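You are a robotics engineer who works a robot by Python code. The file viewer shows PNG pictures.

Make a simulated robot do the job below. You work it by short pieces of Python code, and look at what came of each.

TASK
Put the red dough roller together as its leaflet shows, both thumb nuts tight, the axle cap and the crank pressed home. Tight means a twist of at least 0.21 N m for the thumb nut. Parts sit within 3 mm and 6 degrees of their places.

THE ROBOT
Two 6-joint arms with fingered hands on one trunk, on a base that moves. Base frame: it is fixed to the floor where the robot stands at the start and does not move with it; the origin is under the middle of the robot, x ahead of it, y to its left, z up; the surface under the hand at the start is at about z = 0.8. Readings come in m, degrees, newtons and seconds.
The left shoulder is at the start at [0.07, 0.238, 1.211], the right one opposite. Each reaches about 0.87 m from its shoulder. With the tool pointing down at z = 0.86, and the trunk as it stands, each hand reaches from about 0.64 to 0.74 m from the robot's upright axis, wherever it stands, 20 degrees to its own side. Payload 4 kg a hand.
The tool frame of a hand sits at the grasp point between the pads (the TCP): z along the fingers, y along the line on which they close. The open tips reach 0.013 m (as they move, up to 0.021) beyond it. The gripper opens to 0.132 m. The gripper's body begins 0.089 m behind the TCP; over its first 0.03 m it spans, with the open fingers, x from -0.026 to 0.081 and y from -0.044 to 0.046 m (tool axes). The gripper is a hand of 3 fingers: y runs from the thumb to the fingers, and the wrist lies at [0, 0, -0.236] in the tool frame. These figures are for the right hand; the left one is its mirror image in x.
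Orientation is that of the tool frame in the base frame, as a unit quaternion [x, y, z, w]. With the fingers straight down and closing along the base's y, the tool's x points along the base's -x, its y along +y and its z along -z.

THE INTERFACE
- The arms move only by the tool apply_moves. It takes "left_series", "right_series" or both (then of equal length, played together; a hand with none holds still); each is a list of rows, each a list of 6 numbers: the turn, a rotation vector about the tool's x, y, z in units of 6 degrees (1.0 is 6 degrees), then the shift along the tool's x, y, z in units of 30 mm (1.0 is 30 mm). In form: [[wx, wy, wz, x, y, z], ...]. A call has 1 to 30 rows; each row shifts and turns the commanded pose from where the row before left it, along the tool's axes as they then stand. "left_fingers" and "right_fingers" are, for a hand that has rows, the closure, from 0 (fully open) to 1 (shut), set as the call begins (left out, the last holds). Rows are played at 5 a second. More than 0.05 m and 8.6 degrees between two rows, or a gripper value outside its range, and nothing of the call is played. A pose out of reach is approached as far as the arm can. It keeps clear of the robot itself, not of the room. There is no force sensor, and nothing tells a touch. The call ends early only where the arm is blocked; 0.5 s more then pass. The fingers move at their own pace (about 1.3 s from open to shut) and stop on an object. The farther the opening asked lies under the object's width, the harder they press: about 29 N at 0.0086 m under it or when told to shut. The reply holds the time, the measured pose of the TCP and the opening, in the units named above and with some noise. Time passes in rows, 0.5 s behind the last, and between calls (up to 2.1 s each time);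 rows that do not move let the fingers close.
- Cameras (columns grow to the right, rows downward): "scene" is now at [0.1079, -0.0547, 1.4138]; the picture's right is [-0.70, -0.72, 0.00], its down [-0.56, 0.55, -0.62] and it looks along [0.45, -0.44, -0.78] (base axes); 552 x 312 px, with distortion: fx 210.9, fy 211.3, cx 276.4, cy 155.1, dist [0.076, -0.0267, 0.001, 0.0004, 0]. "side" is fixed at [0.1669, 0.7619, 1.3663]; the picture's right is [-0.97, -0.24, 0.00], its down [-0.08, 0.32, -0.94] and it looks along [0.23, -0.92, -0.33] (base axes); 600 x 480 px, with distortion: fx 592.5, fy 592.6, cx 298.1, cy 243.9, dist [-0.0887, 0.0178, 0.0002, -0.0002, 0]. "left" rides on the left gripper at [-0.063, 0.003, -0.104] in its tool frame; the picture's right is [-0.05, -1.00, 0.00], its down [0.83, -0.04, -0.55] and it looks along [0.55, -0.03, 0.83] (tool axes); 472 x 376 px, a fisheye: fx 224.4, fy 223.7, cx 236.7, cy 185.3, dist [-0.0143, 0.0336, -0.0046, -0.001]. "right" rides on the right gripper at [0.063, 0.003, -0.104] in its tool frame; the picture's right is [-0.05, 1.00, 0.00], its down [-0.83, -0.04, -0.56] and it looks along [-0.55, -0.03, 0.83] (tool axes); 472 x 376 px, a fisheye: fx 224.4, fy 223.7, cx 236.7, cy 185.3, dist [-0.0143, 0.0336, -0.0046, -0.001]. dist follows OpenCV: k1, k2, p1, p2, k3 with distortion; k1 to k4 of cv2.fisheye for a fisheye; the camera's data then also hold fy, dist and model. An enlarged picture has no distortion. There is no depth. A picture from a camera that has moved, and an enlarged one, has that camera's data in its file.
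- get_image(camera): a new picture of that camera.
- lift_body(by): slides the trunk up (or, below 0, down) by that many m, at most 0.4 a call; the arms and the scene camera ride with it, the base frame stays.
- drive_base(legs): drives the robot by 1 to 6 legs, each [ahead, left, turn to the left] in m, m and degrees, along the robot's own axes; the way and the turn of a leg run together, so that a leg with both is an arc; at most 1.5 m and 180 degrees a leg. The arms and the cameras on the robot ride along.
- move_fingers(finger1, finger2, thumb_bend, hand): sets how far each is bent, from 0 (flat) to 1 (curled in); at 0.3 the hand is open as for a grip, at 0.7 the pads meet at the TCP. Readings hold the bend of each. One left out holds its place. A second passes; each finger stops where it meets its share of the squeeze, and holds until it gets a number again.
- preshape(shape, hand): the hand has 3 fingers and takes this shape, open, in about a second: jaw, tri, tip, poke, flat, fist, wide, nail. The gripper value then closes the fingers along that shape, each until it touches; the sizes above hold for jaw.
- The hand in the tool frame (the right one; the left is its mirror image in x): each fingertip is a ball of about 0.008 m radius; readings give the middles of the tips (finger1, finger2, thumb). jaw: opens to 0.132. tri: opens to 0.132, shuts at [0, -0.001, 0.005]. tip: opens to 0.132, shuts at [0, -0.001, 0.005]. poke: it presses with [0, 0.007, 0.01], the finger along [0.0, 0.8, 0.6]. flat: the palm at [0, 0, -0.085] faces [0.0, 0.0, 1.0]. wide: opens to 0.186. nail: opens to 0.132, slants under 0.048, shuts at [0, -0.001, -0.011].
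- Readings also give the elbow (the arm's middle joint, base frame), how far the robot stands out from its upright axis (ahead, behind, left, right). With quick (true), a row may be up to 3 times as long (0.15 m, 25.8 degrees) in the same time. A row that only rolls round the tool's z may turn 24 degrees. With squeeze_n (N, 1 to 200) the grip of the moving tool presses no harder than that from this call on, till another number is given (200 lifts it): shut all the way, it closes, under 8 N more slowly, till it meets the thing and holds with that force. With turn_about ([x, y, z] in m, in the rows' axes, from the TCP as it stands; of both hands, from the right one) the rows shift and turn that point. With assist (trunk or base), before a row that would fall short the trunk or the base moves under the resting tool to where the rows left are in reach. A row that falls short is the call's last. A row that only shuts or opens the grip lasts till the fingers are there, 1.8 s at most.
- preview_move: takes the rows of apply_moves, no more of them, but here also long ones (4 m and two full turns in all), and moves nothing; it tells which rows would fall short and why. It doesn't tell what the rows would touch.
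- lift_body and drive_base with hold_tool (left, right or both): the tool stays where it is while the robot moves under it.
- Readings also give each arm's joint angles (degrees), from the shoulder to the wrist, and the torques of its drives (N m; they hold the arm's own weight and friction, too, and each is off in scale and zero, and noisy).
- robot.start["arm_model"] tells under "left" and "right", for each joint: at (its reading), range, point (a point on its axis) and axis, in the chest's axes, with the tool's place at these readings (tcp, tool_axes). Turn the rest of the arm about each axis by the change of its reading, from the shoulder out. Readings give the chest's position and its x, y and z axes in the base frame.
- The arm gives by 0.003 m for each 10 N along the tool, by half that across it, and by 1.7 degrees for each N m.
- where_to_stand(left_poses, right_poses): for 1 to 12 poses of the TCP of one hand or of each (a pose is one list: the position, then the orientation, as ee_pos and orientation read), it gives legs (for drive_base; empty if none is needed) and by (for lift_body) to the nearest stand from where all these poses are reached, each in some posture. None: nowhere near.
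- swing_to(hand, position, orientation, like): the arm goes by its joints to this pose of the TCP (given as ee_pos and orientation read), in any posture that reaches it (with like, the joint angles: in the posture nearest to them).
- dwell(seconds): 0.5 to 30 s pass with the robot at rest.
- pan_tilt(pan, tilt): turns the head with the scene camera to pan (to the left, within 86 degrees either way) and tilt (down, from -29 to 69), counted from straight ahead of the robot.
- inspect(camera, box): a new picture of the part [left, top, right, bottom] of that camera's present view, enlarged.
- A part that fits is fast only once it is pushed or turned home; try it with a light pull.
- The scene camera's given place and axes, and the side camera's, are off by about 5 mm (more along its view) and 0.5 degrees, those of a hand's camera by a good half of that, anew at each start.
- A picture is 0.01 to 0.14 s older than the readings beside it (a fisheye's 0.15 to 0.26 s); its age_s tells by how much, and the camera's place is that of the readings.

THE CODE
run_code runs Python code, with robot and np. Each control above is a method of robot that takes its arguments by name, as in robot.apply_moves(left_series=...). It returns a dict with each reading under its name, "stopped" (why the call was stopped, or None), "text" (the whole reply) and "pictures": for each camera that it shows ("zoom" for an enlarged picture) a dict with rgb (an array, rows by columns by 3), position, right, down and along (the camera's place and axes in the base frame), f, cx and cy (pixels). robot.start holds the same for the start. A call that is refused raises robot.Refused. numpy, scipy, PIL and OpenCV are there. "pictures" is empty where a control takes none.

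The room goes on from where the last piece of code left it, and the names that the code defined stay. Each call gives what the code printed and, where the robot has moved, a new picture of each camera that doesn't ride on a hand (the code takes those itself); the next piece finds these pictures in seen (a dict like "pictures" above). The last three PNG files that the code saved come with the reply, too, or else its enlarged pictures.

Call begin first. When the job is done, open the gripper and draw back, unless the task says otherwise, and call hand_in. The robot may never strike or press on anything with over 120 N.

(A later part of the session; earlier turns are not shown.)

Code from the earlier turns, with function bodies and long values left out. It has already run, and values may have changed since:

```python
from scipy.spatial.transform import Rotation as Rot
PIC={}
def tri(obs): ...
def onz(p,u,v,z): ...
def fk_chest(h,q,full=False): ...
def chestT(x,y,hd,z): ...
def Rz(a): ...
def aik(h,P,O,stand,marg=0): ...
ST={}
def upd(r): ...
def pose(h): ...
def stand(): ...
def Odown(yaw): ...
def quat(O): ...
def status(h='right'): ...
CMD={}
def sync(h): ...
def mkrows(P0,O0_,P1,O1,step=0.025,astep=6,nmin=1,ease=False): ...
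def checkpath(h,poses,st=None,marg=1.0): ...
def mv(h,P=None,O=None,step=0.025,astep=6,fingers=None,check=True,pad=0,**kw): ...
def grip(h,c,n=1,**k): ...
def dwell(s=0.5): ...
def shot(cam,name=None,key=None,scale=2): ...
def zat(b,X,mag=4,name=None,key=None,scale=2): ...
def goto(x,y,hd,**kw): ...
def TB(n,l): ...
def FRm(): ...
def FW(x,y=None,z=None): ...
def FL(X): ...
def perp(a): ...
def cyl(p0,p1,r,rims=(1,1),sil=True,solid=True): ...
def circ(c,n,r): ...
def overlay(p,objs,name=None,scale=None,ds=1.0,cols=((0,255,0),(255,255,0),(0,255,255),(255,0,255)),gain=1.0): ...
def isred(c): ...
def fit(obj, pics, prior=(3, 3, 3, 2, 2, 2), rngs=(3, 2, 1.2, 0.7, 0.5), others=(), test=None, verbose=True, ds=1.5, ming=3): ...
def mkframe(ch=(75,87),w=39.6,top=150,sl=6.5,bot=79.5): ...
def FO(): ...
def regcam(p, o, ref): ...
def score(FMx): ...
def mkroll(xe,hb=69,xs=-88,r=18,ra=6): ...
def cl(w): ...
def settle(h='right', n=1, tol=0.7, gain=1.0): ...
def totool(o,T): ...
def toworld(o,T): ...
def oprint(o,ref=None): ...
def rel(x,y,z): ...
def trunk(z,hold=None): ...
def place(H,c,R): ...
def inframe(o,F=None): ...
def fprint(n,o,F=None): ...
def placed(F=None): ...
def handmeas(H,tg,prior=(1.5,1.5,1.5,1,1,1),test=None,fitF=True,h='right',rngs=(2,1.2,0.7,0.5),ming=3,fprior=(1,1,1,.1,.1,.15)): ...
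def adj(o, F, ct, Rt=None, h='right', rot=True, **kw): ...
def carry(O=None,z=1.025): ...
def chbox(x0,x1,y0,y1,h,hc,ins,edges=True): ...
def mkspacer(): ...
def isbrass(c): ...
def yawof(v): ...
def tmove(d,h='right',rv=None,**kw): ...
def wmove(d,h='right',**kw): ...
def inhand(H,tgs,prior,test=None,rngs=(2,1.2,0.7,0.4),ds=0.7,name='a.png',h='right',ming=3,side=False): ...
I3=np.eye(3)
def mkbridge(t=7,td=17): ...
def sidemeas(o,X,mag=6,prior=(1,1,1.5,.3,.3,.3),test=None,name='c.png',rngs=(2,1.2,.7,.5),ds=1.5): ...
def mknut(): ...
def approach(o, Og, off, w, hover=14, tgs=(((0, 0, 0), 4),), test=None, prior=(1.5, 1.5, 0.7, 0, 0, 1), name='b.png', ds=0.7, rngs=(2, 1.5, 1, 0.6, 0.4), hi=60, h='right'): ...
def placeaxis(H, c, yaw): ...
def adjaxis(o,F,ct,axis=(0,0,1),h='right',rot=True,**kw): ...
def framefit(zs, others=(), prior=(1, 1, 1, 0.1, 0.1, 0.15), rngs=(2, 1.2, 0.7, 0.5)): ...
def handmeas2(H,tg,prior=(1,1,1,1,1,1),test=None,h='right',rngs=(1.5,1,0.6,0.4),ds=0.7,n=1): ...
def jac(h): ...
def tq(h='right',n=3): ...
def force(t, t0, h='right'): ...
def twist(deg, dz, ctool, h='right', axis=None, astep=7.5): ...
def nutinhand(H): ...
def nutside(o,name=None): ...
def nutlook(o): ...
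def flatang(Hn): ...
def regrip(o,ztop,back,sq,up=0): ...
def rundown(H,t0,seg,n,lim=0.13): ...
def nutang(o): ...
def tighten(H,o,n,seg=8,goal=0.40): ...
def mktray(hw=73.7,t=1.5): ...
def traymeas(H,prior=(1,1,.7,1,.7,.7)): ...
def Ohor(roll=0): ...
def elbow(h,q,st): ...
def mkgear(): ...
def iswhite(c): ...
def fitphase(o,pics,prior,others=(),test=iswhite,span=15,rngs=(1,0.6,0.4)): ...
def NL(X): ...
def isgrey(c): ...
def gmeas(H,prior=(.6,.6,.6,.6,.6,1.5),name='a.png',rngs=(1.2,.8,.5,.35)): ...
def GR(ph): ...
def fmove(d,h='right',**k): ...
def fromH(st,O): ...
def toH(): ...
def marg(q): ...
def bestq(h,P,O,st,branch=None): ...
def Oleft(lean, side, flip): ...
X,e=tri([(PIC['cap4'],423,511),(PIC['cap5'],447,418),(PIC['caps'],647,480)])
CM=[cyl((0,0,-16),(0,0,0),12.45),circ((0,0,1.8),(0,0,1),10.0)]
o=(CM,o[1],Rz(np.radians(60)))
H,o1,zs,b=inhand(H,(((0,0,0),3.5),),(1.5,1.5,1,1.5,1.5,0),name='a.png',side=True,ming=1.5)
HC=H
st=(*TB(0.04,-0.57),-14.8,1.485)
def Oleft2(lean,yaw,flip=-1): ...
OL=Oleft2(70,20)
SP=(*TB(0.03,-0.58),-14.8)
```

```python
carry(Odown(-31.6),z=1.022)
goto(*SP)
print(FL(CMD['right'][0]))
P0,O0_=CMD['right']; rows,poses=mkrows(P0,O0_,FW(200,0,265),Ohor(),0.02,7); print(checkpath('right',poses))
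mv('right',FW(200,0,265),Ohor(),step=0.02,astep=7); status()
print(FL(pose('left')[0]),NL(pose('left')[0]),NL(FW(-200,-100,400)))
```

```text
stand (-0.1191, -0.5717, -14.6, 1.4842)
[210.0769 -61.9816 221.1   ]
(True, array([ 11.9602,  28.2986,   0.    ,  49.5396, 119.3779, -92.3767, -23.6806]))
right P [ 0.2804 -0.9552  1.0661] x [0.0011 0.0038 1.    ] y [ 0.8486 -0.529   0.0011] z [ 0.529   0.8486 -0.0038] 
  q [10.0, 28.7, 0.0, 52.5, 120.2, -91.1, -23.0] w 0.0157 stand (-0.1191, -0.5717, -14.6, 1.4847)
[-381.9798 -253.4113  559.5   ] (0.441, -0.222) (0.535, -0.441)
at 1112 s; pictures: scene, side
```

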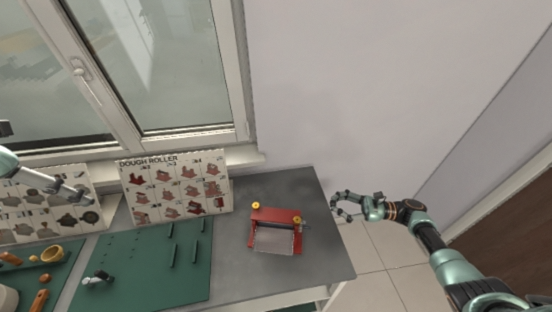

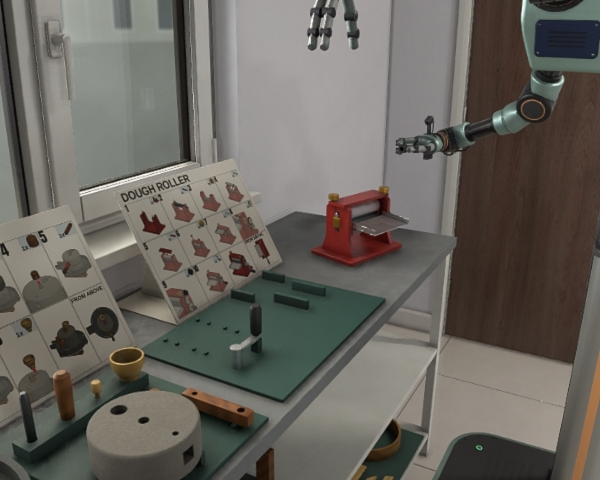

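```python
qa=np.array(ST['left_joint angles']); PL0=FW(-200,-100,400); qb=[q for q in aik('left',PL0,OL,stand()) if q[4]>0][0]
c,Rc=chestT(*stand())
for s in np.linspace(0,1,9):
    P,O=fk_chest('left',qa+(qb-qa)*s); P=c+Rc@P; W=P-0.236*(Rc@O)[:,2]; print(round(s,2),NL(P),P[2].round(2),'wrist',NL(W),W[2].round(2))
QL_PARK=qa.copy()
try:
    r=upd(robot.swing_to(hand='left',position=[float(v) for v in PL0],orientation=[float(v) for v in quat(OL)],like=[float(v) for v in qb])); dwell(0.5); sync('left'); print(ST['left_joint angles'],FL(CMD['left'][0]))
except robot.Refused as e: print('refused',e)
```

```text
0.0 (0.436, -0.22) 1.36 wrist (0.436, -0.22) 1.6
0.12 (0.521, -0.289) 1.4 wrist (0.434, -0.171) 1.59
0.25 (0.601, -0.273) 1.48 wrist (0.433, -0.127) 1.56
0.38 (0.655, -0.181) 1.52 wrist (0.435, -0.095) 1.52
0.5 (0.678, -0.082) 1.47 wrist (0.443, -0.078) 1.47
0.62 (0.678, -0.057) 1.34 wrist (0.456, -0.081) 1.42
0.75 (0.657, -0.14) 1.22 wrist (0.475, -0.105) 1.36
0.88 (0.61, -0.294) 1.16 wrist (0.498, -0.152) 1.32
1.0 (0.535, -0.441) 1.2 wrist (0.523, -0.219) 1.28
[16.6, 21.8, 0.0, 92.2, 91.8, -93.1, 108.6] [-199.969  -98.908  398.8  ]
at 1118 s; pictures: scene, side
```

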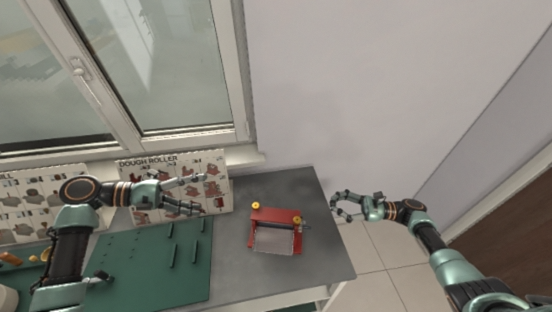

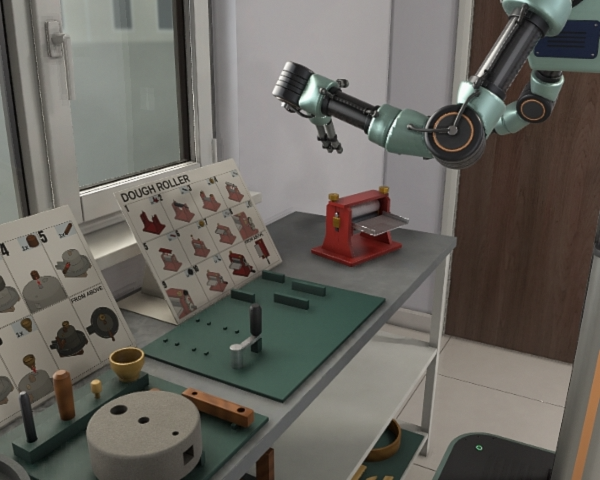

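```python
s=shot('side'); sc=shot('scene')
Xb=onz(s,2*282,2*262,0.8); print('leaflet corner',NL(Xb),FL(Xb))
Xt,e=tri([(s,2*233,2*160),(sc,2*228,2*152)]); print(NL(Xt),Xt[2],FL(Xt),e)
grip('left',1.0,2,squeeze_n=200)
trunk(1.36,hold='right')
mv('right',FW(200,0,160),Ohor(),step=0.015)
trunk(1.26,hold='right'); status()
print(FL(CMD['left'][0]),ST['left_elbow'],NL(np.array(ST['left_elbow'])),ST['left_fingertips'])
for nm,t in(('cam',(-63,0,-104)),('camout',(-85,0,-110)),('wrist',(0,0,-236))):
    X=FW(-130,3,106)+OL@np.array(t)*1e-3; print(nm,NL(X),X[2].round(3))
upd(robot.pan_tilt(pan=-10,tilt=55))
```

```text
leaflet corner (0.715, -0.49) [-205.064    86.3284    0.    ]
(0.866, -0.501) 1.052383440351468 [-237.9523  233.8962  252.3834] [6.8, 6.8]
right P [ 0.2809 -0.9587  0.9598] x [-0.007   0.0009  1.    ] y [ 0.8526 -0.5226  0.0065] z [0.5226 0.8526 0.0029] 
  q [1.0, 40.4, 0.0, 81.0, 131.9, -78.9, -6.5] w 0.016 stand (-0.1191, -0.5717, -14.6, 1.2606)
[-200.2374  -99.4257  176.2   ] [0.1483, -0.2722, 0.9847] (0.213, -0.225) [[-0.0115, -0.001, 0.0032], [0.0112, -0.0011, 0.0026], [-0.0005, -0.0013, 0.0011]]
cam (0.671, -0.437) 0.942
camout (0.693, -0.43) 0.944
wrist (0.601, -0.316) 0.987
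at 1133 s; pictures: scene, side
```

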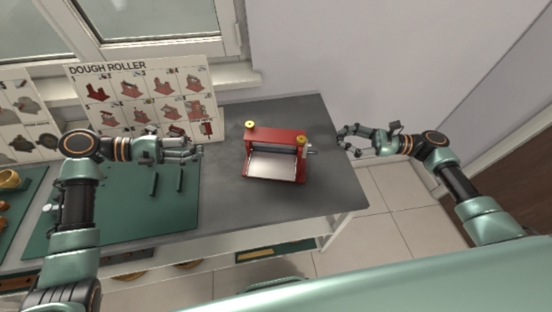

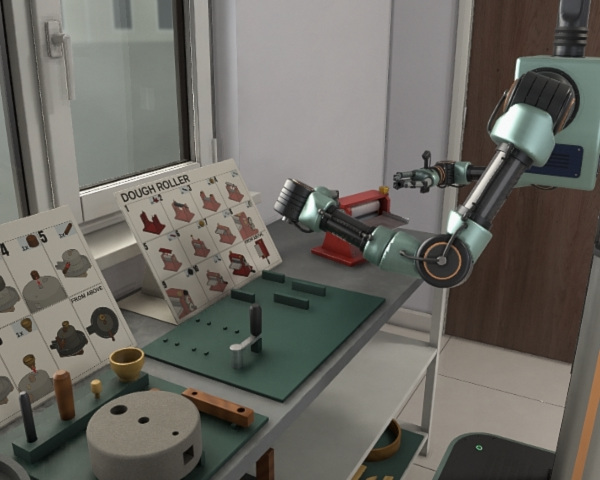

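```python
mv('left',FW(-150,-10,130),OL,step=0.015); mv('left',FW(-116,7,107),OL,step=0.01)
mv('right',FW(175,0,124),Ohor(),step=0.015)
P,O=CMD['right']; oc=toworld(HC,(P,O)); adjaxis(oc,FO(),(145,-0.35,124.1),axis=(1,0,0),step=0.01)
def cmeas(H,prior=(.6,.6,.5,.8,.8,0),name='a.png',rngs=(1.2,.8,.5,.35)):
    oc=toworld(H,pose('right'))[1]
    H,o,F,zs,b=handmeas2(H,[(oc,3.5),(FW(90,0,115),1.8)],prior=prior,rngs=rngs)
    oprint(H)
    if name: overlay(zs[0],[o,F]+placed(F),name,ds=1,gain=1.5)
    return H,o,F,zs,b
H,o,F,zs,b=cmeas(HC)
s=shot('scene'); zat(s,FW(10,0,110),3.2,'c.png')
shot('left','b.png');
```

```text
fit d [-0.16 -0.25 -0.21 -0.37 -0.6  -0.  ] n [219] med 0.072
fit d [ 0.93  0.06  0.68 -0.05 -0.02 -0.06] n [90, 205] med 0.137
part in frame [143.12   1.21 123.96] X [ 0.0114  0.9999 -0.0091] Z [ 0.9999 -0.0113  0.0107]
tool-cmd [-0.79  1.75  0.85]
c [ 0.34  2.43 -1.33] X [-0.0038  1.      0.0038] Y [1.     0.0037 0.0062] Z [ 0.0062  0.0038 -1.    ]
at 1140 s; pictures: scene, side, a.png, c.png, b.png
```

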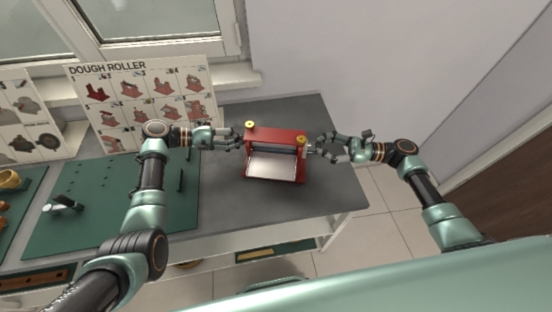

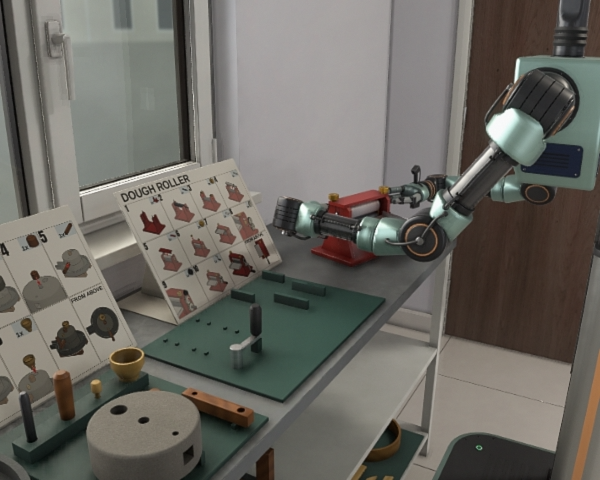

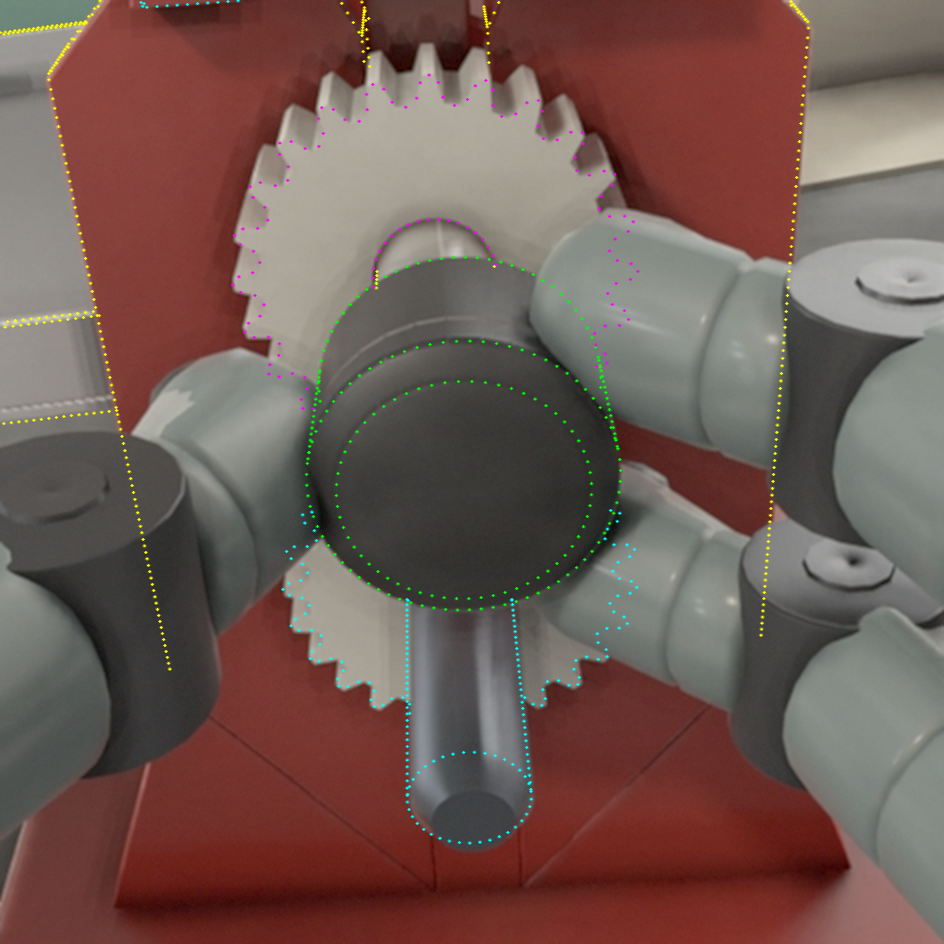

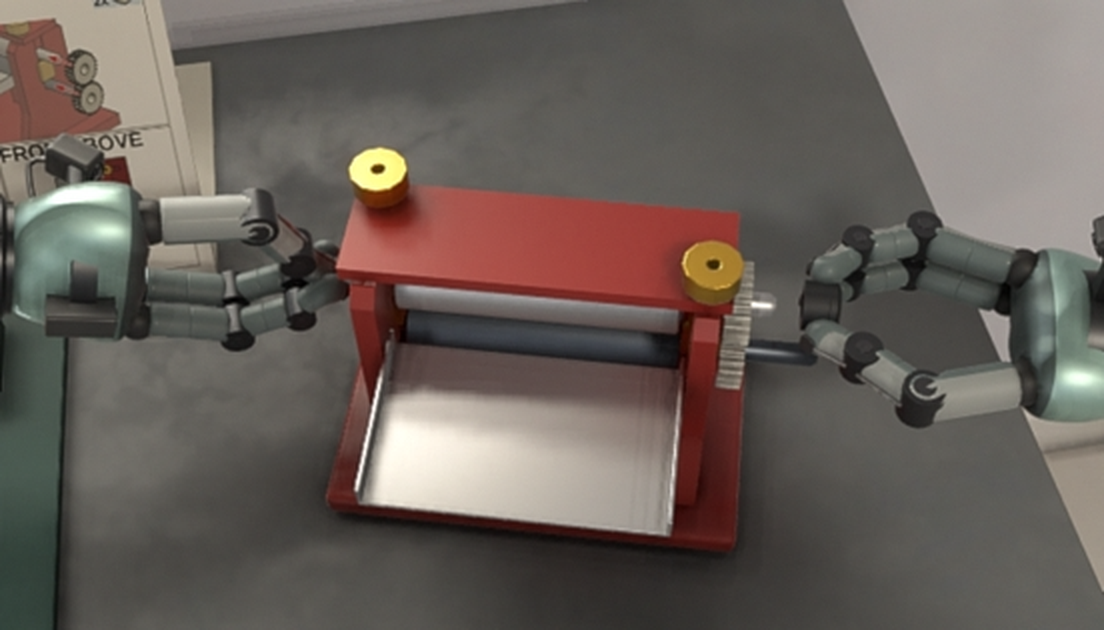

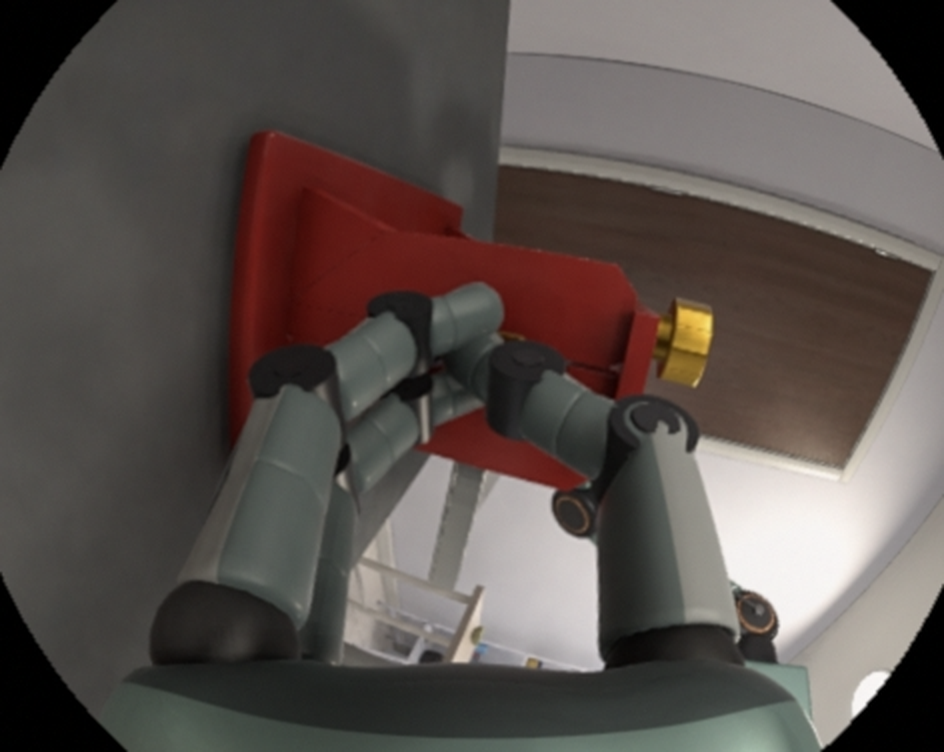

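```python
adjaxis(o,F,(137,-0.35,124.1),axis=(1,0,0),step=0.004)
fmove([5,0,0],'left',step=0.002); tl0=tq('left')
for i in range(5):
    fmove([2,0,0],'left',step=0.001); f=force(tq('left'),tl0,'left'); print(FL(CMD['left'][0]).round(1),FL(pose('left')[0]).round(1),f)
    if f[0]<-2.0: break
H,o,F,zs,b=cmeas(H); fprint('F',F)
bl=shot('left'); zat(bl,FW(-91,0,107),3,'b.png')
s=shot('scene'); zat(s,FW(-91,0,110),6,'c.png')
```

```text
[-109.    7.  107.] [-108.5    7.8  106.1] [-1.7 -0.2  0.1]
[-107.    7.  107.] [-107.4    7.8  106.2] [-3.2 -0.8  0.3]
fit d [-0.03 -0.09  0.31  1.46 -0.61  0.  ] n [211] med 0.068
fit d [-0.75 -1.01  0.58 -0.06 -0.05 -0.07] n [122, 198] med 0.126
part in frame [137.45  -1.37 124.55] X [ 0.0132  0.9999 -0.0031] Z [ 0.9996 -0.0133 -0.025 ]
tool-cmd [-2.41 -0.33  1.36]
c [ 0.25  2.4  -1.64] X [-0.0038  1.     -0.0068] Y [ 0.9998  0.0037 -0.0192] Z [-0.0192 -0.0069 -0.9998]
F in frame [-0.75 -1.01  0.58] X [ 1.     -0.0012  0.0009] Z [-0.0009  0.0011  1.    ]
at 1148 s; pictures: scene, side, a.png, b.png, c.png
```

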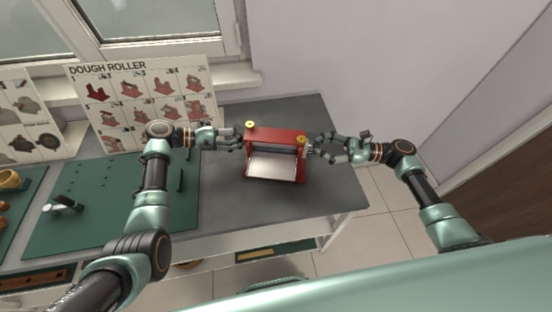

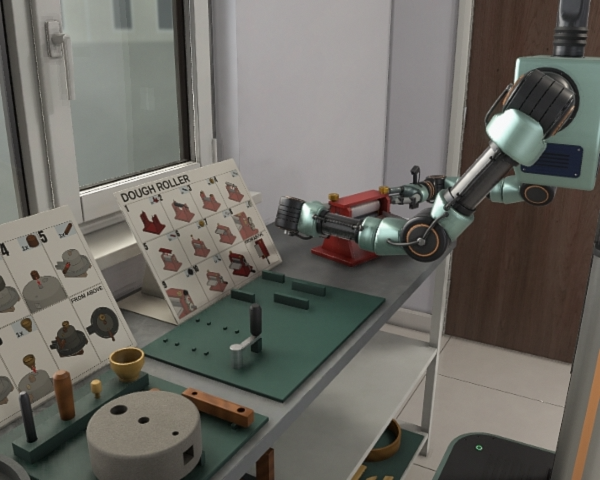

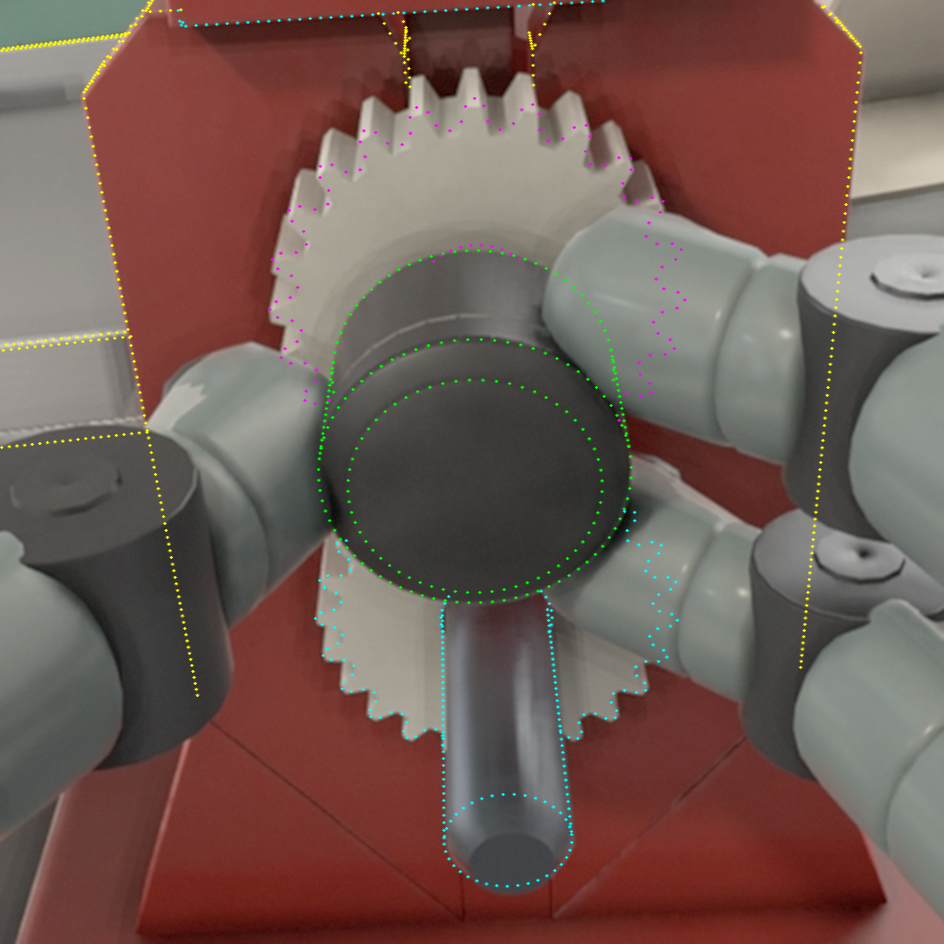

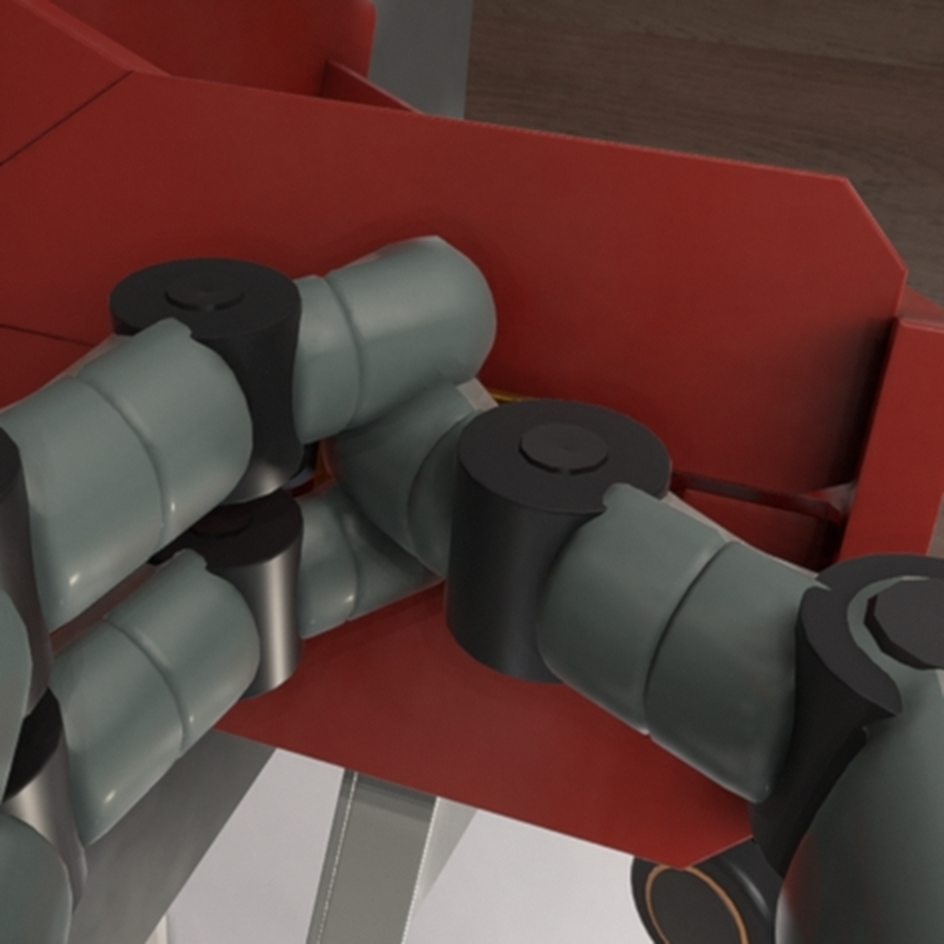

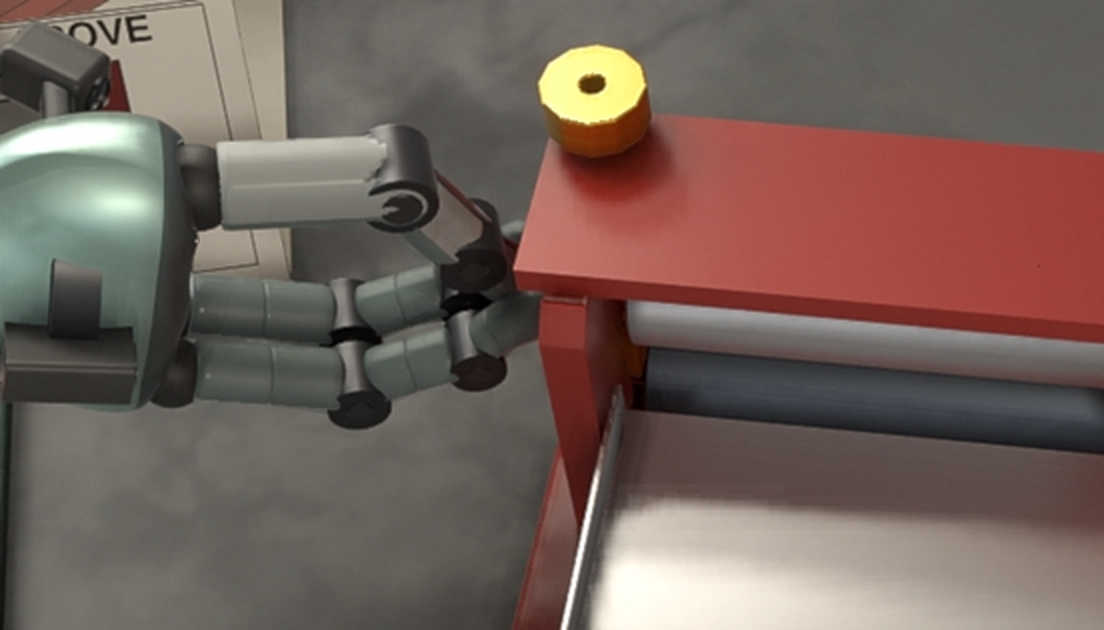

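```python
H=(CM,np.array([0.35,2.43,-1.45])*1e-3,Rot.from_rotvec([0.003,0,0]).as_matrix()@np.array([[0,1,0],[1,0,0],[0,0,-1.]]))
print(H[2][:,2])
H,o,F,zs,b=cmeas(H,prior=(.5,.5,.3,.2,.2,0),name=None)
adjaxis(o,F,(136,-0.45,124.1),axis=(1,0,0),step=0.003)
H,o,F,zs,b=cmeas(H,prior=(.5,.5,.3,.2,.2,0),name=None)
c,_=inframe(o,F); fmove([0,(-0.45-c[1])*0.8,(124.1-c[2])*0.8])
t0=tq(); tl0=tq('left')
fmove([129-c[0],0,0],step=0.0015)
H,o,F,zs,b=cmeas(H,prior=(.5,.5,.5,.4,.4,0)); print(force(tq(),t0),force(tq('left'),tl0,'left'))
s=shot('scene'); zat(s,FW(115,0,115),6,'c.png')
```

```text
[ 0.     0.003 -1.   ]
fit d [-0.05  0.05  0.12  0.04 -0.17  0.  ] n [208] med 0.079
fit d [-0.82 -1.05  0.51 -0.08 -0.07 -0.08] n [111, 187] med 0.111
part in frame [137.51  -1.36 124.71] X [0.0066 1.     0.0013] Z [ 1.     -0.0066 -0.0067]
tool-cmd [-2.41 -0.33  1.36]
c [ 0.4   2.38 -1.57] X [-0.      1.      0.0001] Y [ 1.      0.     -0.0006] Z [-0.0006  0.0001 -1.    ]
fit d [ 0.25 -0.   -0.1   0.11 -0.01  0.  ] n [208] med 0.066
fit d [ 0.18 -0.65  0.53 -0.05 -0.04 -0.05] n [136, 193] med 0.106
part in frame [135.34  -0.34 124.7 ] X [-0.0026  1.      0.    ] Z [ 1.      0.0026 -0.0091]
tool-cmd [-1.89 -0.09  1.89]
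c [ 0.4   2.63 -1.47] X [-0.      1.     -0.0002] Y [ 1.      0.     -0.0025] Z [-0.0025 -0.0002 -1.    ]
fit d [-0.02 -0.05 -0.05  0.23  0.   -0.  ] n [209] med 0.066
fit d [-0.14 -0.    0.28 -0.07 -0.04  0.01] n [117, 190] med 0.09
part in frame [129.45  -0.81 123.53] X [-0.0009  1.      0.0008] Z [ 0.9999  0.001  -0.0124]
tool-cmd [-1.71  0.39  0.99]
c [ 0.35  2.61 -1.43] X [-0.      1.     -0.0001] Y [ 1.      0.     -0.0065] Z [-0.0065 -0.0001 -1.    ]
[ 0.1 -0.1 -0. ] [ 0.1  0.1 -0.1]
at 1158 s; pictures: scene, side, a.png, c.png
```

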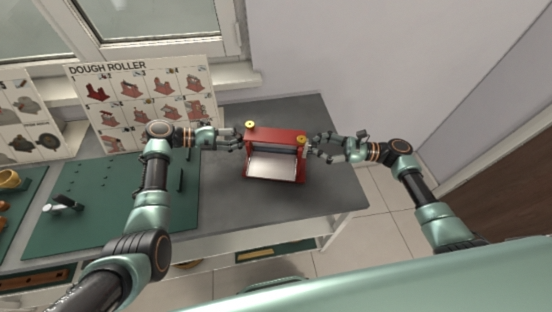

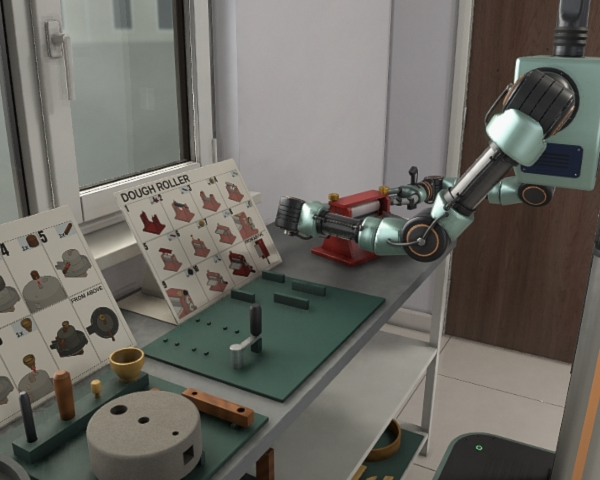

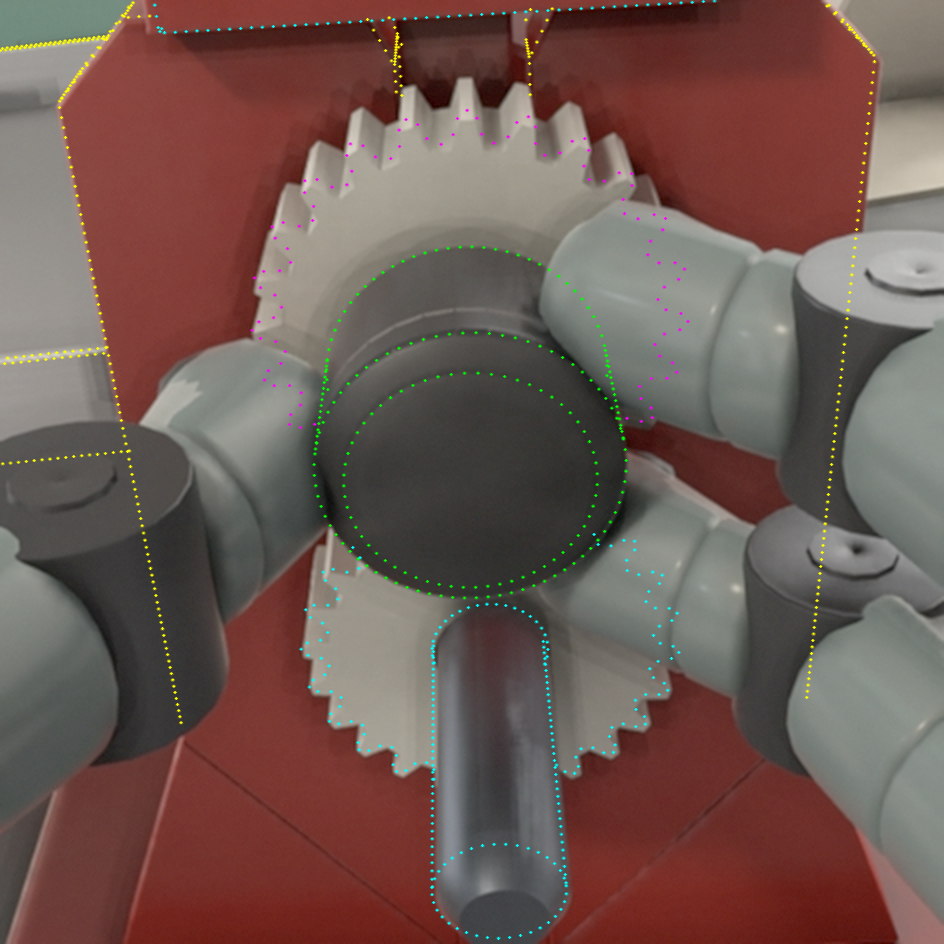

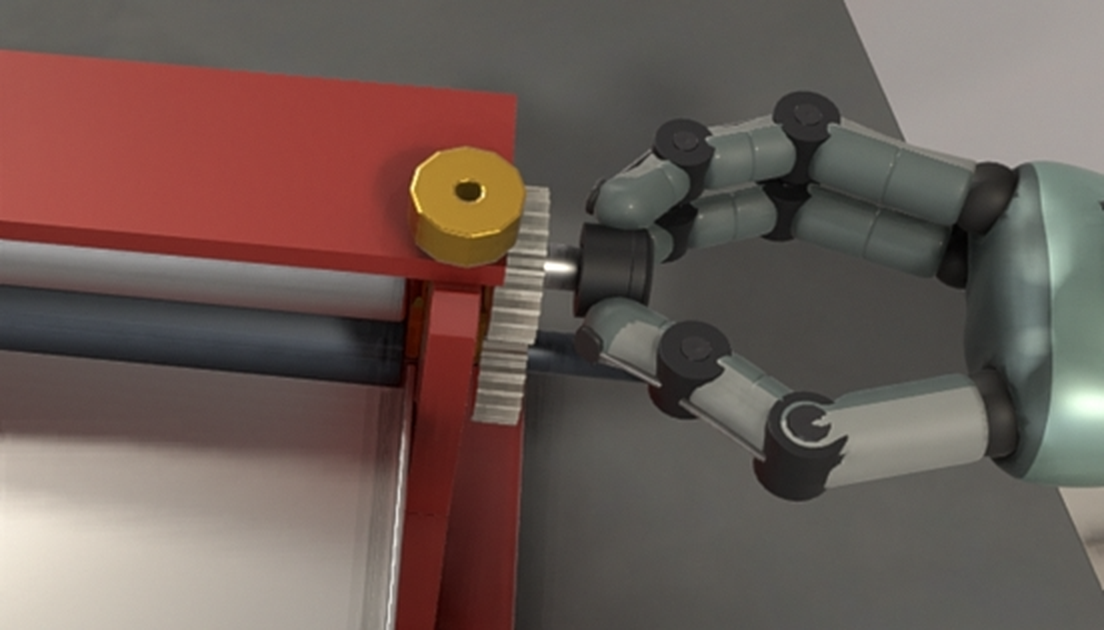

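```python
fmove([-5,0.2,0.3],step=0.001)
H,o,F,zs,b=cmeas(H,prior=(.5,.5,.5,.4,.4,0)); print(force(tq(),t0),force(tq('left'),tl0,'left'))
s=shot('scene'); zat(s,FW(115,0,115),8,'c.png')
```

```text
fit d [ 0.4  -0.05  0.09 -0.47  0.45 -0.  ] n [208] med 0.075
fit d [-0.5  -0.3  -0.27 -0.1  -0.08  0.02] n [142, 192] med 0.08
part in frame [125.14  -0.26 123.78] X [-0.0088  1.      0.0008] Z [ 1.      0.0088 -0.0037]
tool-cmd [-1.56  0.15  0.53]
c [ 0.3   3.01 -1.52] X [0.     1.     0.0077] Y [ 1.     -0.      0.0016] Z [ 0.0016  0.0077 -1.    ]
[ 1.7  0.1 -0.8] [-0.  0. -0.]
at 1163 s; pictures: scene, side, a.png, c.png
```

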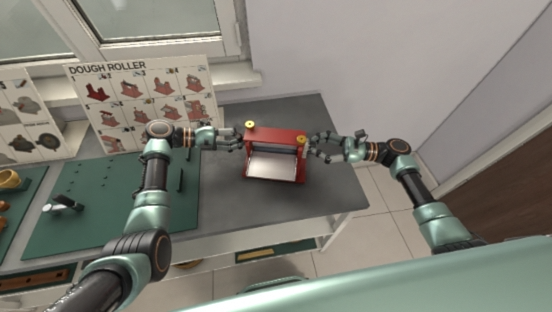

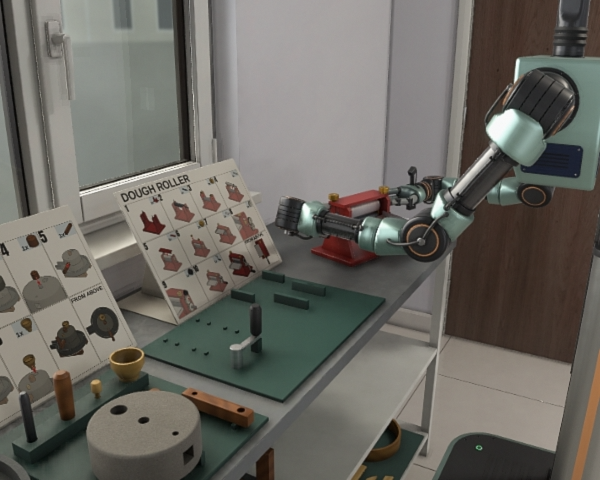

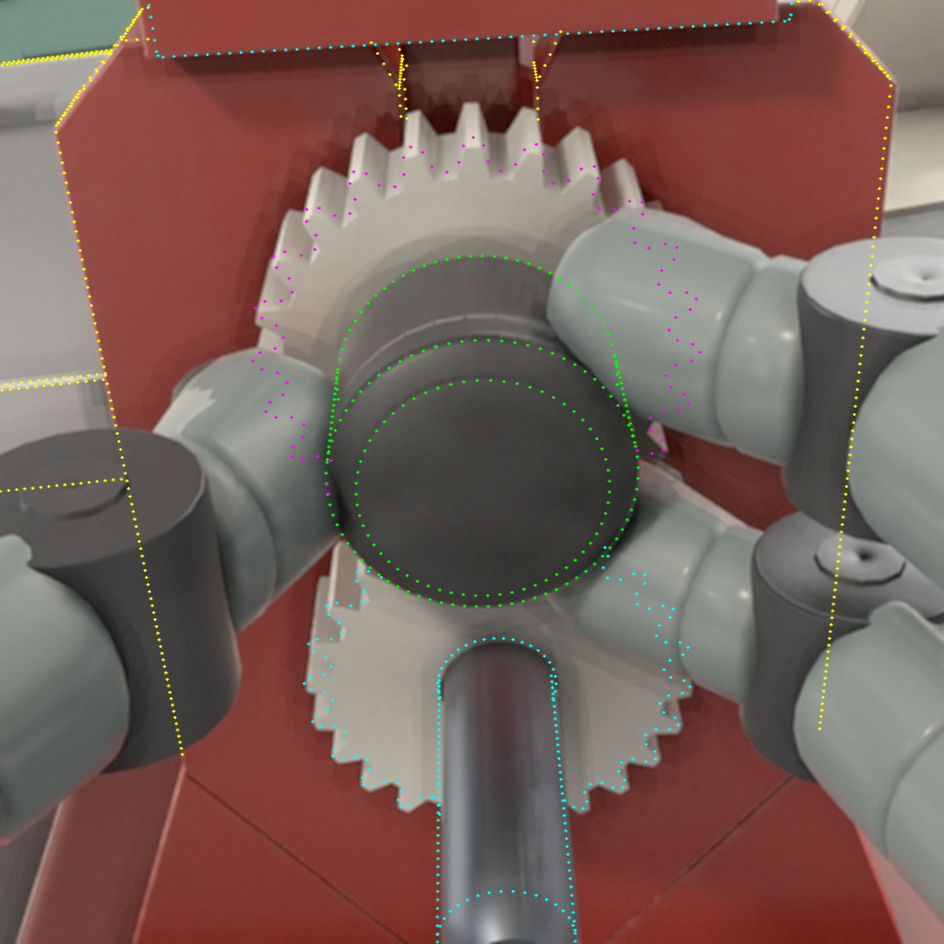

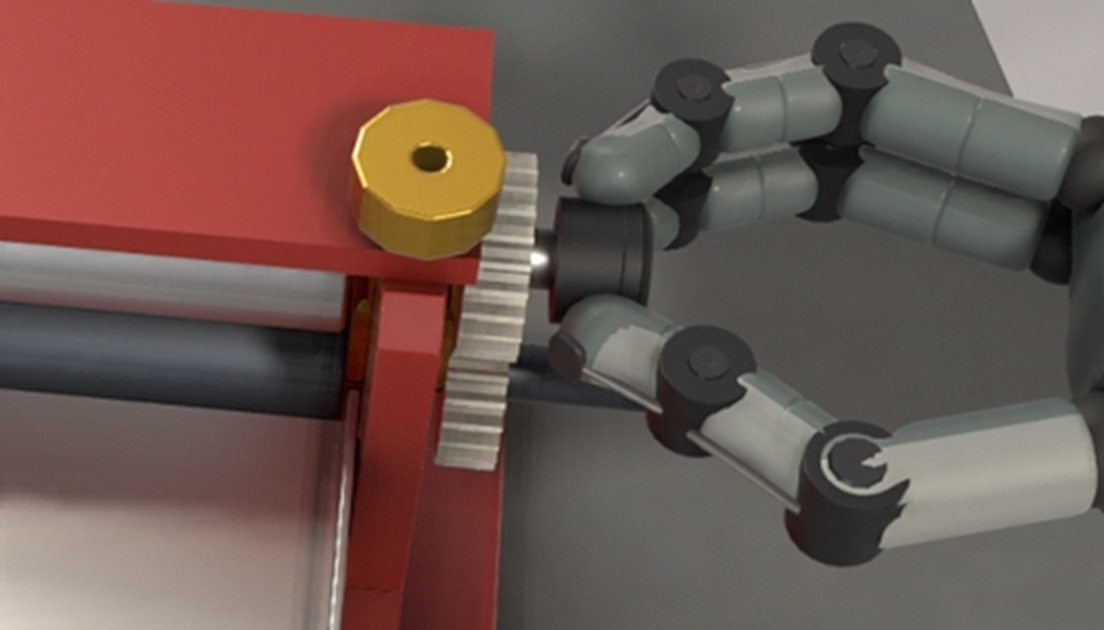

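```python
fmove([-4,0,0.1],step=0.001)
H,o,F,zs,b=cmeas(H,prior=(.5,.5,.5,.4,.4,0)); print(force(tq(),t0),force(tq('left'),tl0,'left'))
s=shot('scene'); zat(s,FW(115,0,115),8,'c.png')
```

```text
fit d [-0.16 -0.1   0.2  -0.58  0.3  -0.  ] n [210] med 0.077
fit d [-0.1  -0.27 -0.3  -0.08 -0.    0.04] n [137, 189] med 0.087
part in frame [121.53  -0.16 124.2 ] X [-0.0143  0.9999  0.0017] Z [0.9999 0.0143 0.0078]
tool-cmd [-0.8   0.4   0.76]
c [ 0.2   2.85 -1.72] X [-0.      0.9999  0.0129] Y [ 0.9999 -0.0001  0.0117] Z [ 0.0117  0.0129 -0.9998]
[ 2.8  0.2 -2. ] [-0.3 -0.1 -0. ]
at 1168 s; pictures: scene, side, a.png, c.png
```

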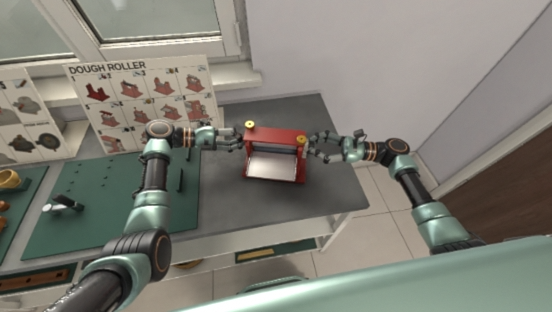

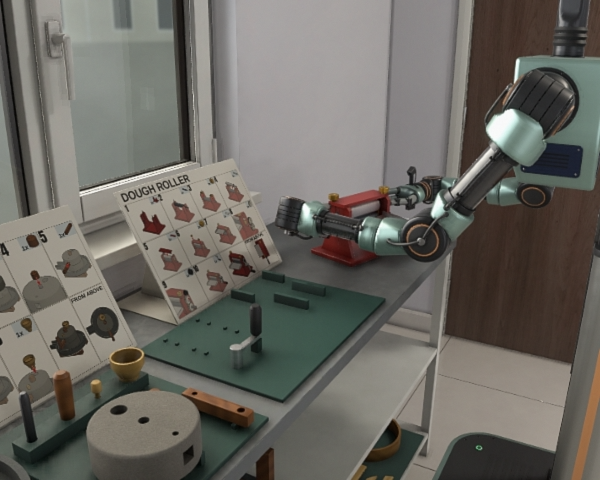

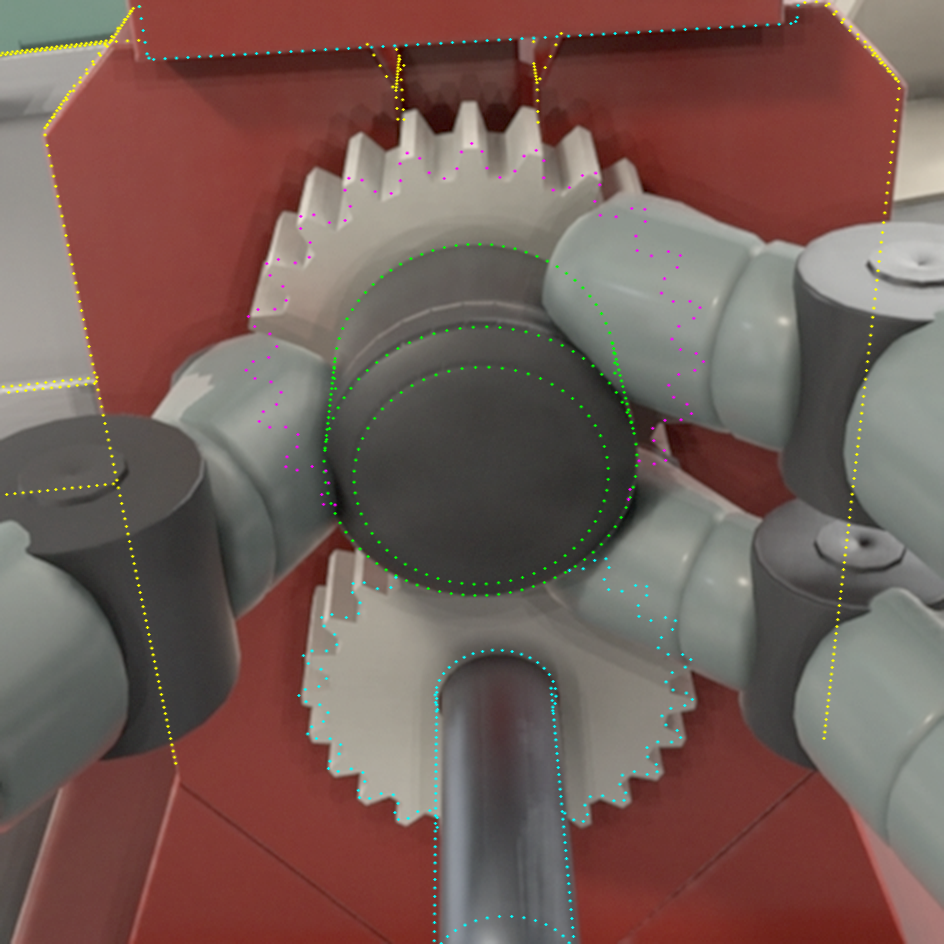

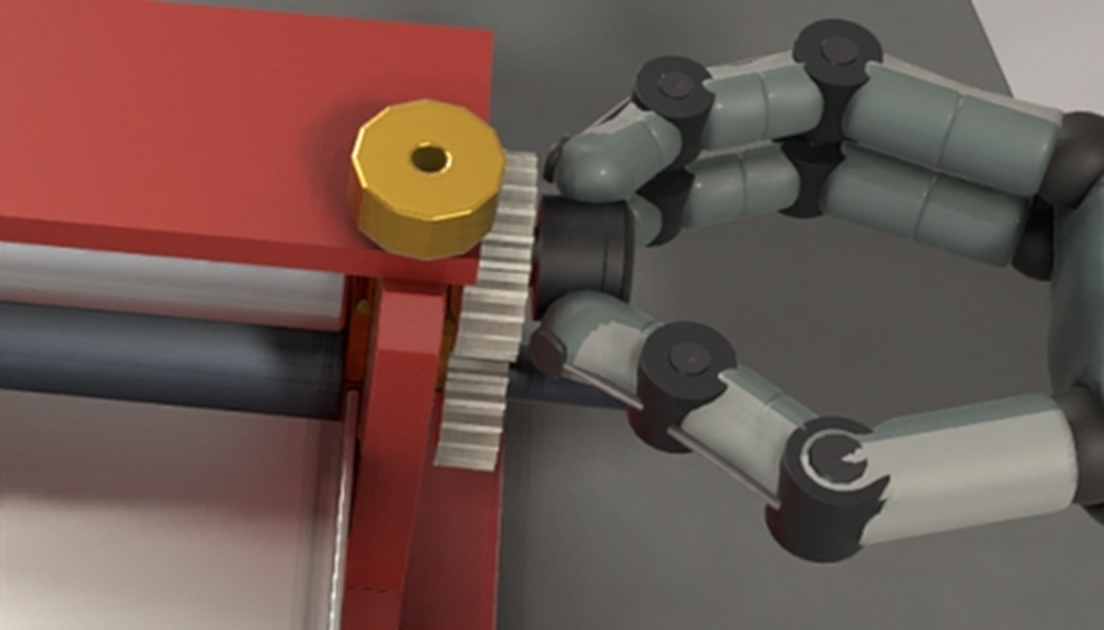

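```python
fmove([-4,0,-0.2],step=0.001)
H,o,F,zs,b=cmeas(H,prior=(.6,.6,1,.4,.4,0),rngs=(2,1.2,.8,.5,.35)); print(force(tq(),t0),force(tq('left'),tl0,'left')); fprint('F',F)
s=shot('scene'); zat(s,FW(115,0,115),8,'c.png'); print(ST['right_fingertips'])
```

```text
fit d [-0.07 -0.03 -0.03  0.13  0.32  0.  ] n [167] med 0.075
fit d [-0.65 -0.74 -0.14 -0.04  0.03 -0.08] n [141, 187] med 0.097
part in frame [118.6   -0.13 123.34] X [-0.022   0.9998 -0.0001] Z [0.9997 0.022  0.0044]
tool-cmd [-0.19 -0.29  0.24]
c [ 0.16  2.78 -1.69] X [-0.0001  0.9998  0.0186] Y [ 1.     -0.0001  0.0094] Z [ 0.0094  0.0186 -0.9998]
[6.2 0.1 0.1] [-0.9  0.1 -0.2]
F in frame [-0.65 -0.74 -0.14] X [ 1.     -0.0015 -0.0005] Z [0.0005 0.0008 1.    ]
[[0.0123, 0.0157, 0.0044], [-0.0124, 0.0144, 0.0051], [0.0002, -0.015, 0.0052]]
at 1172 s; pictures: scene, side, a.png, c.png
```

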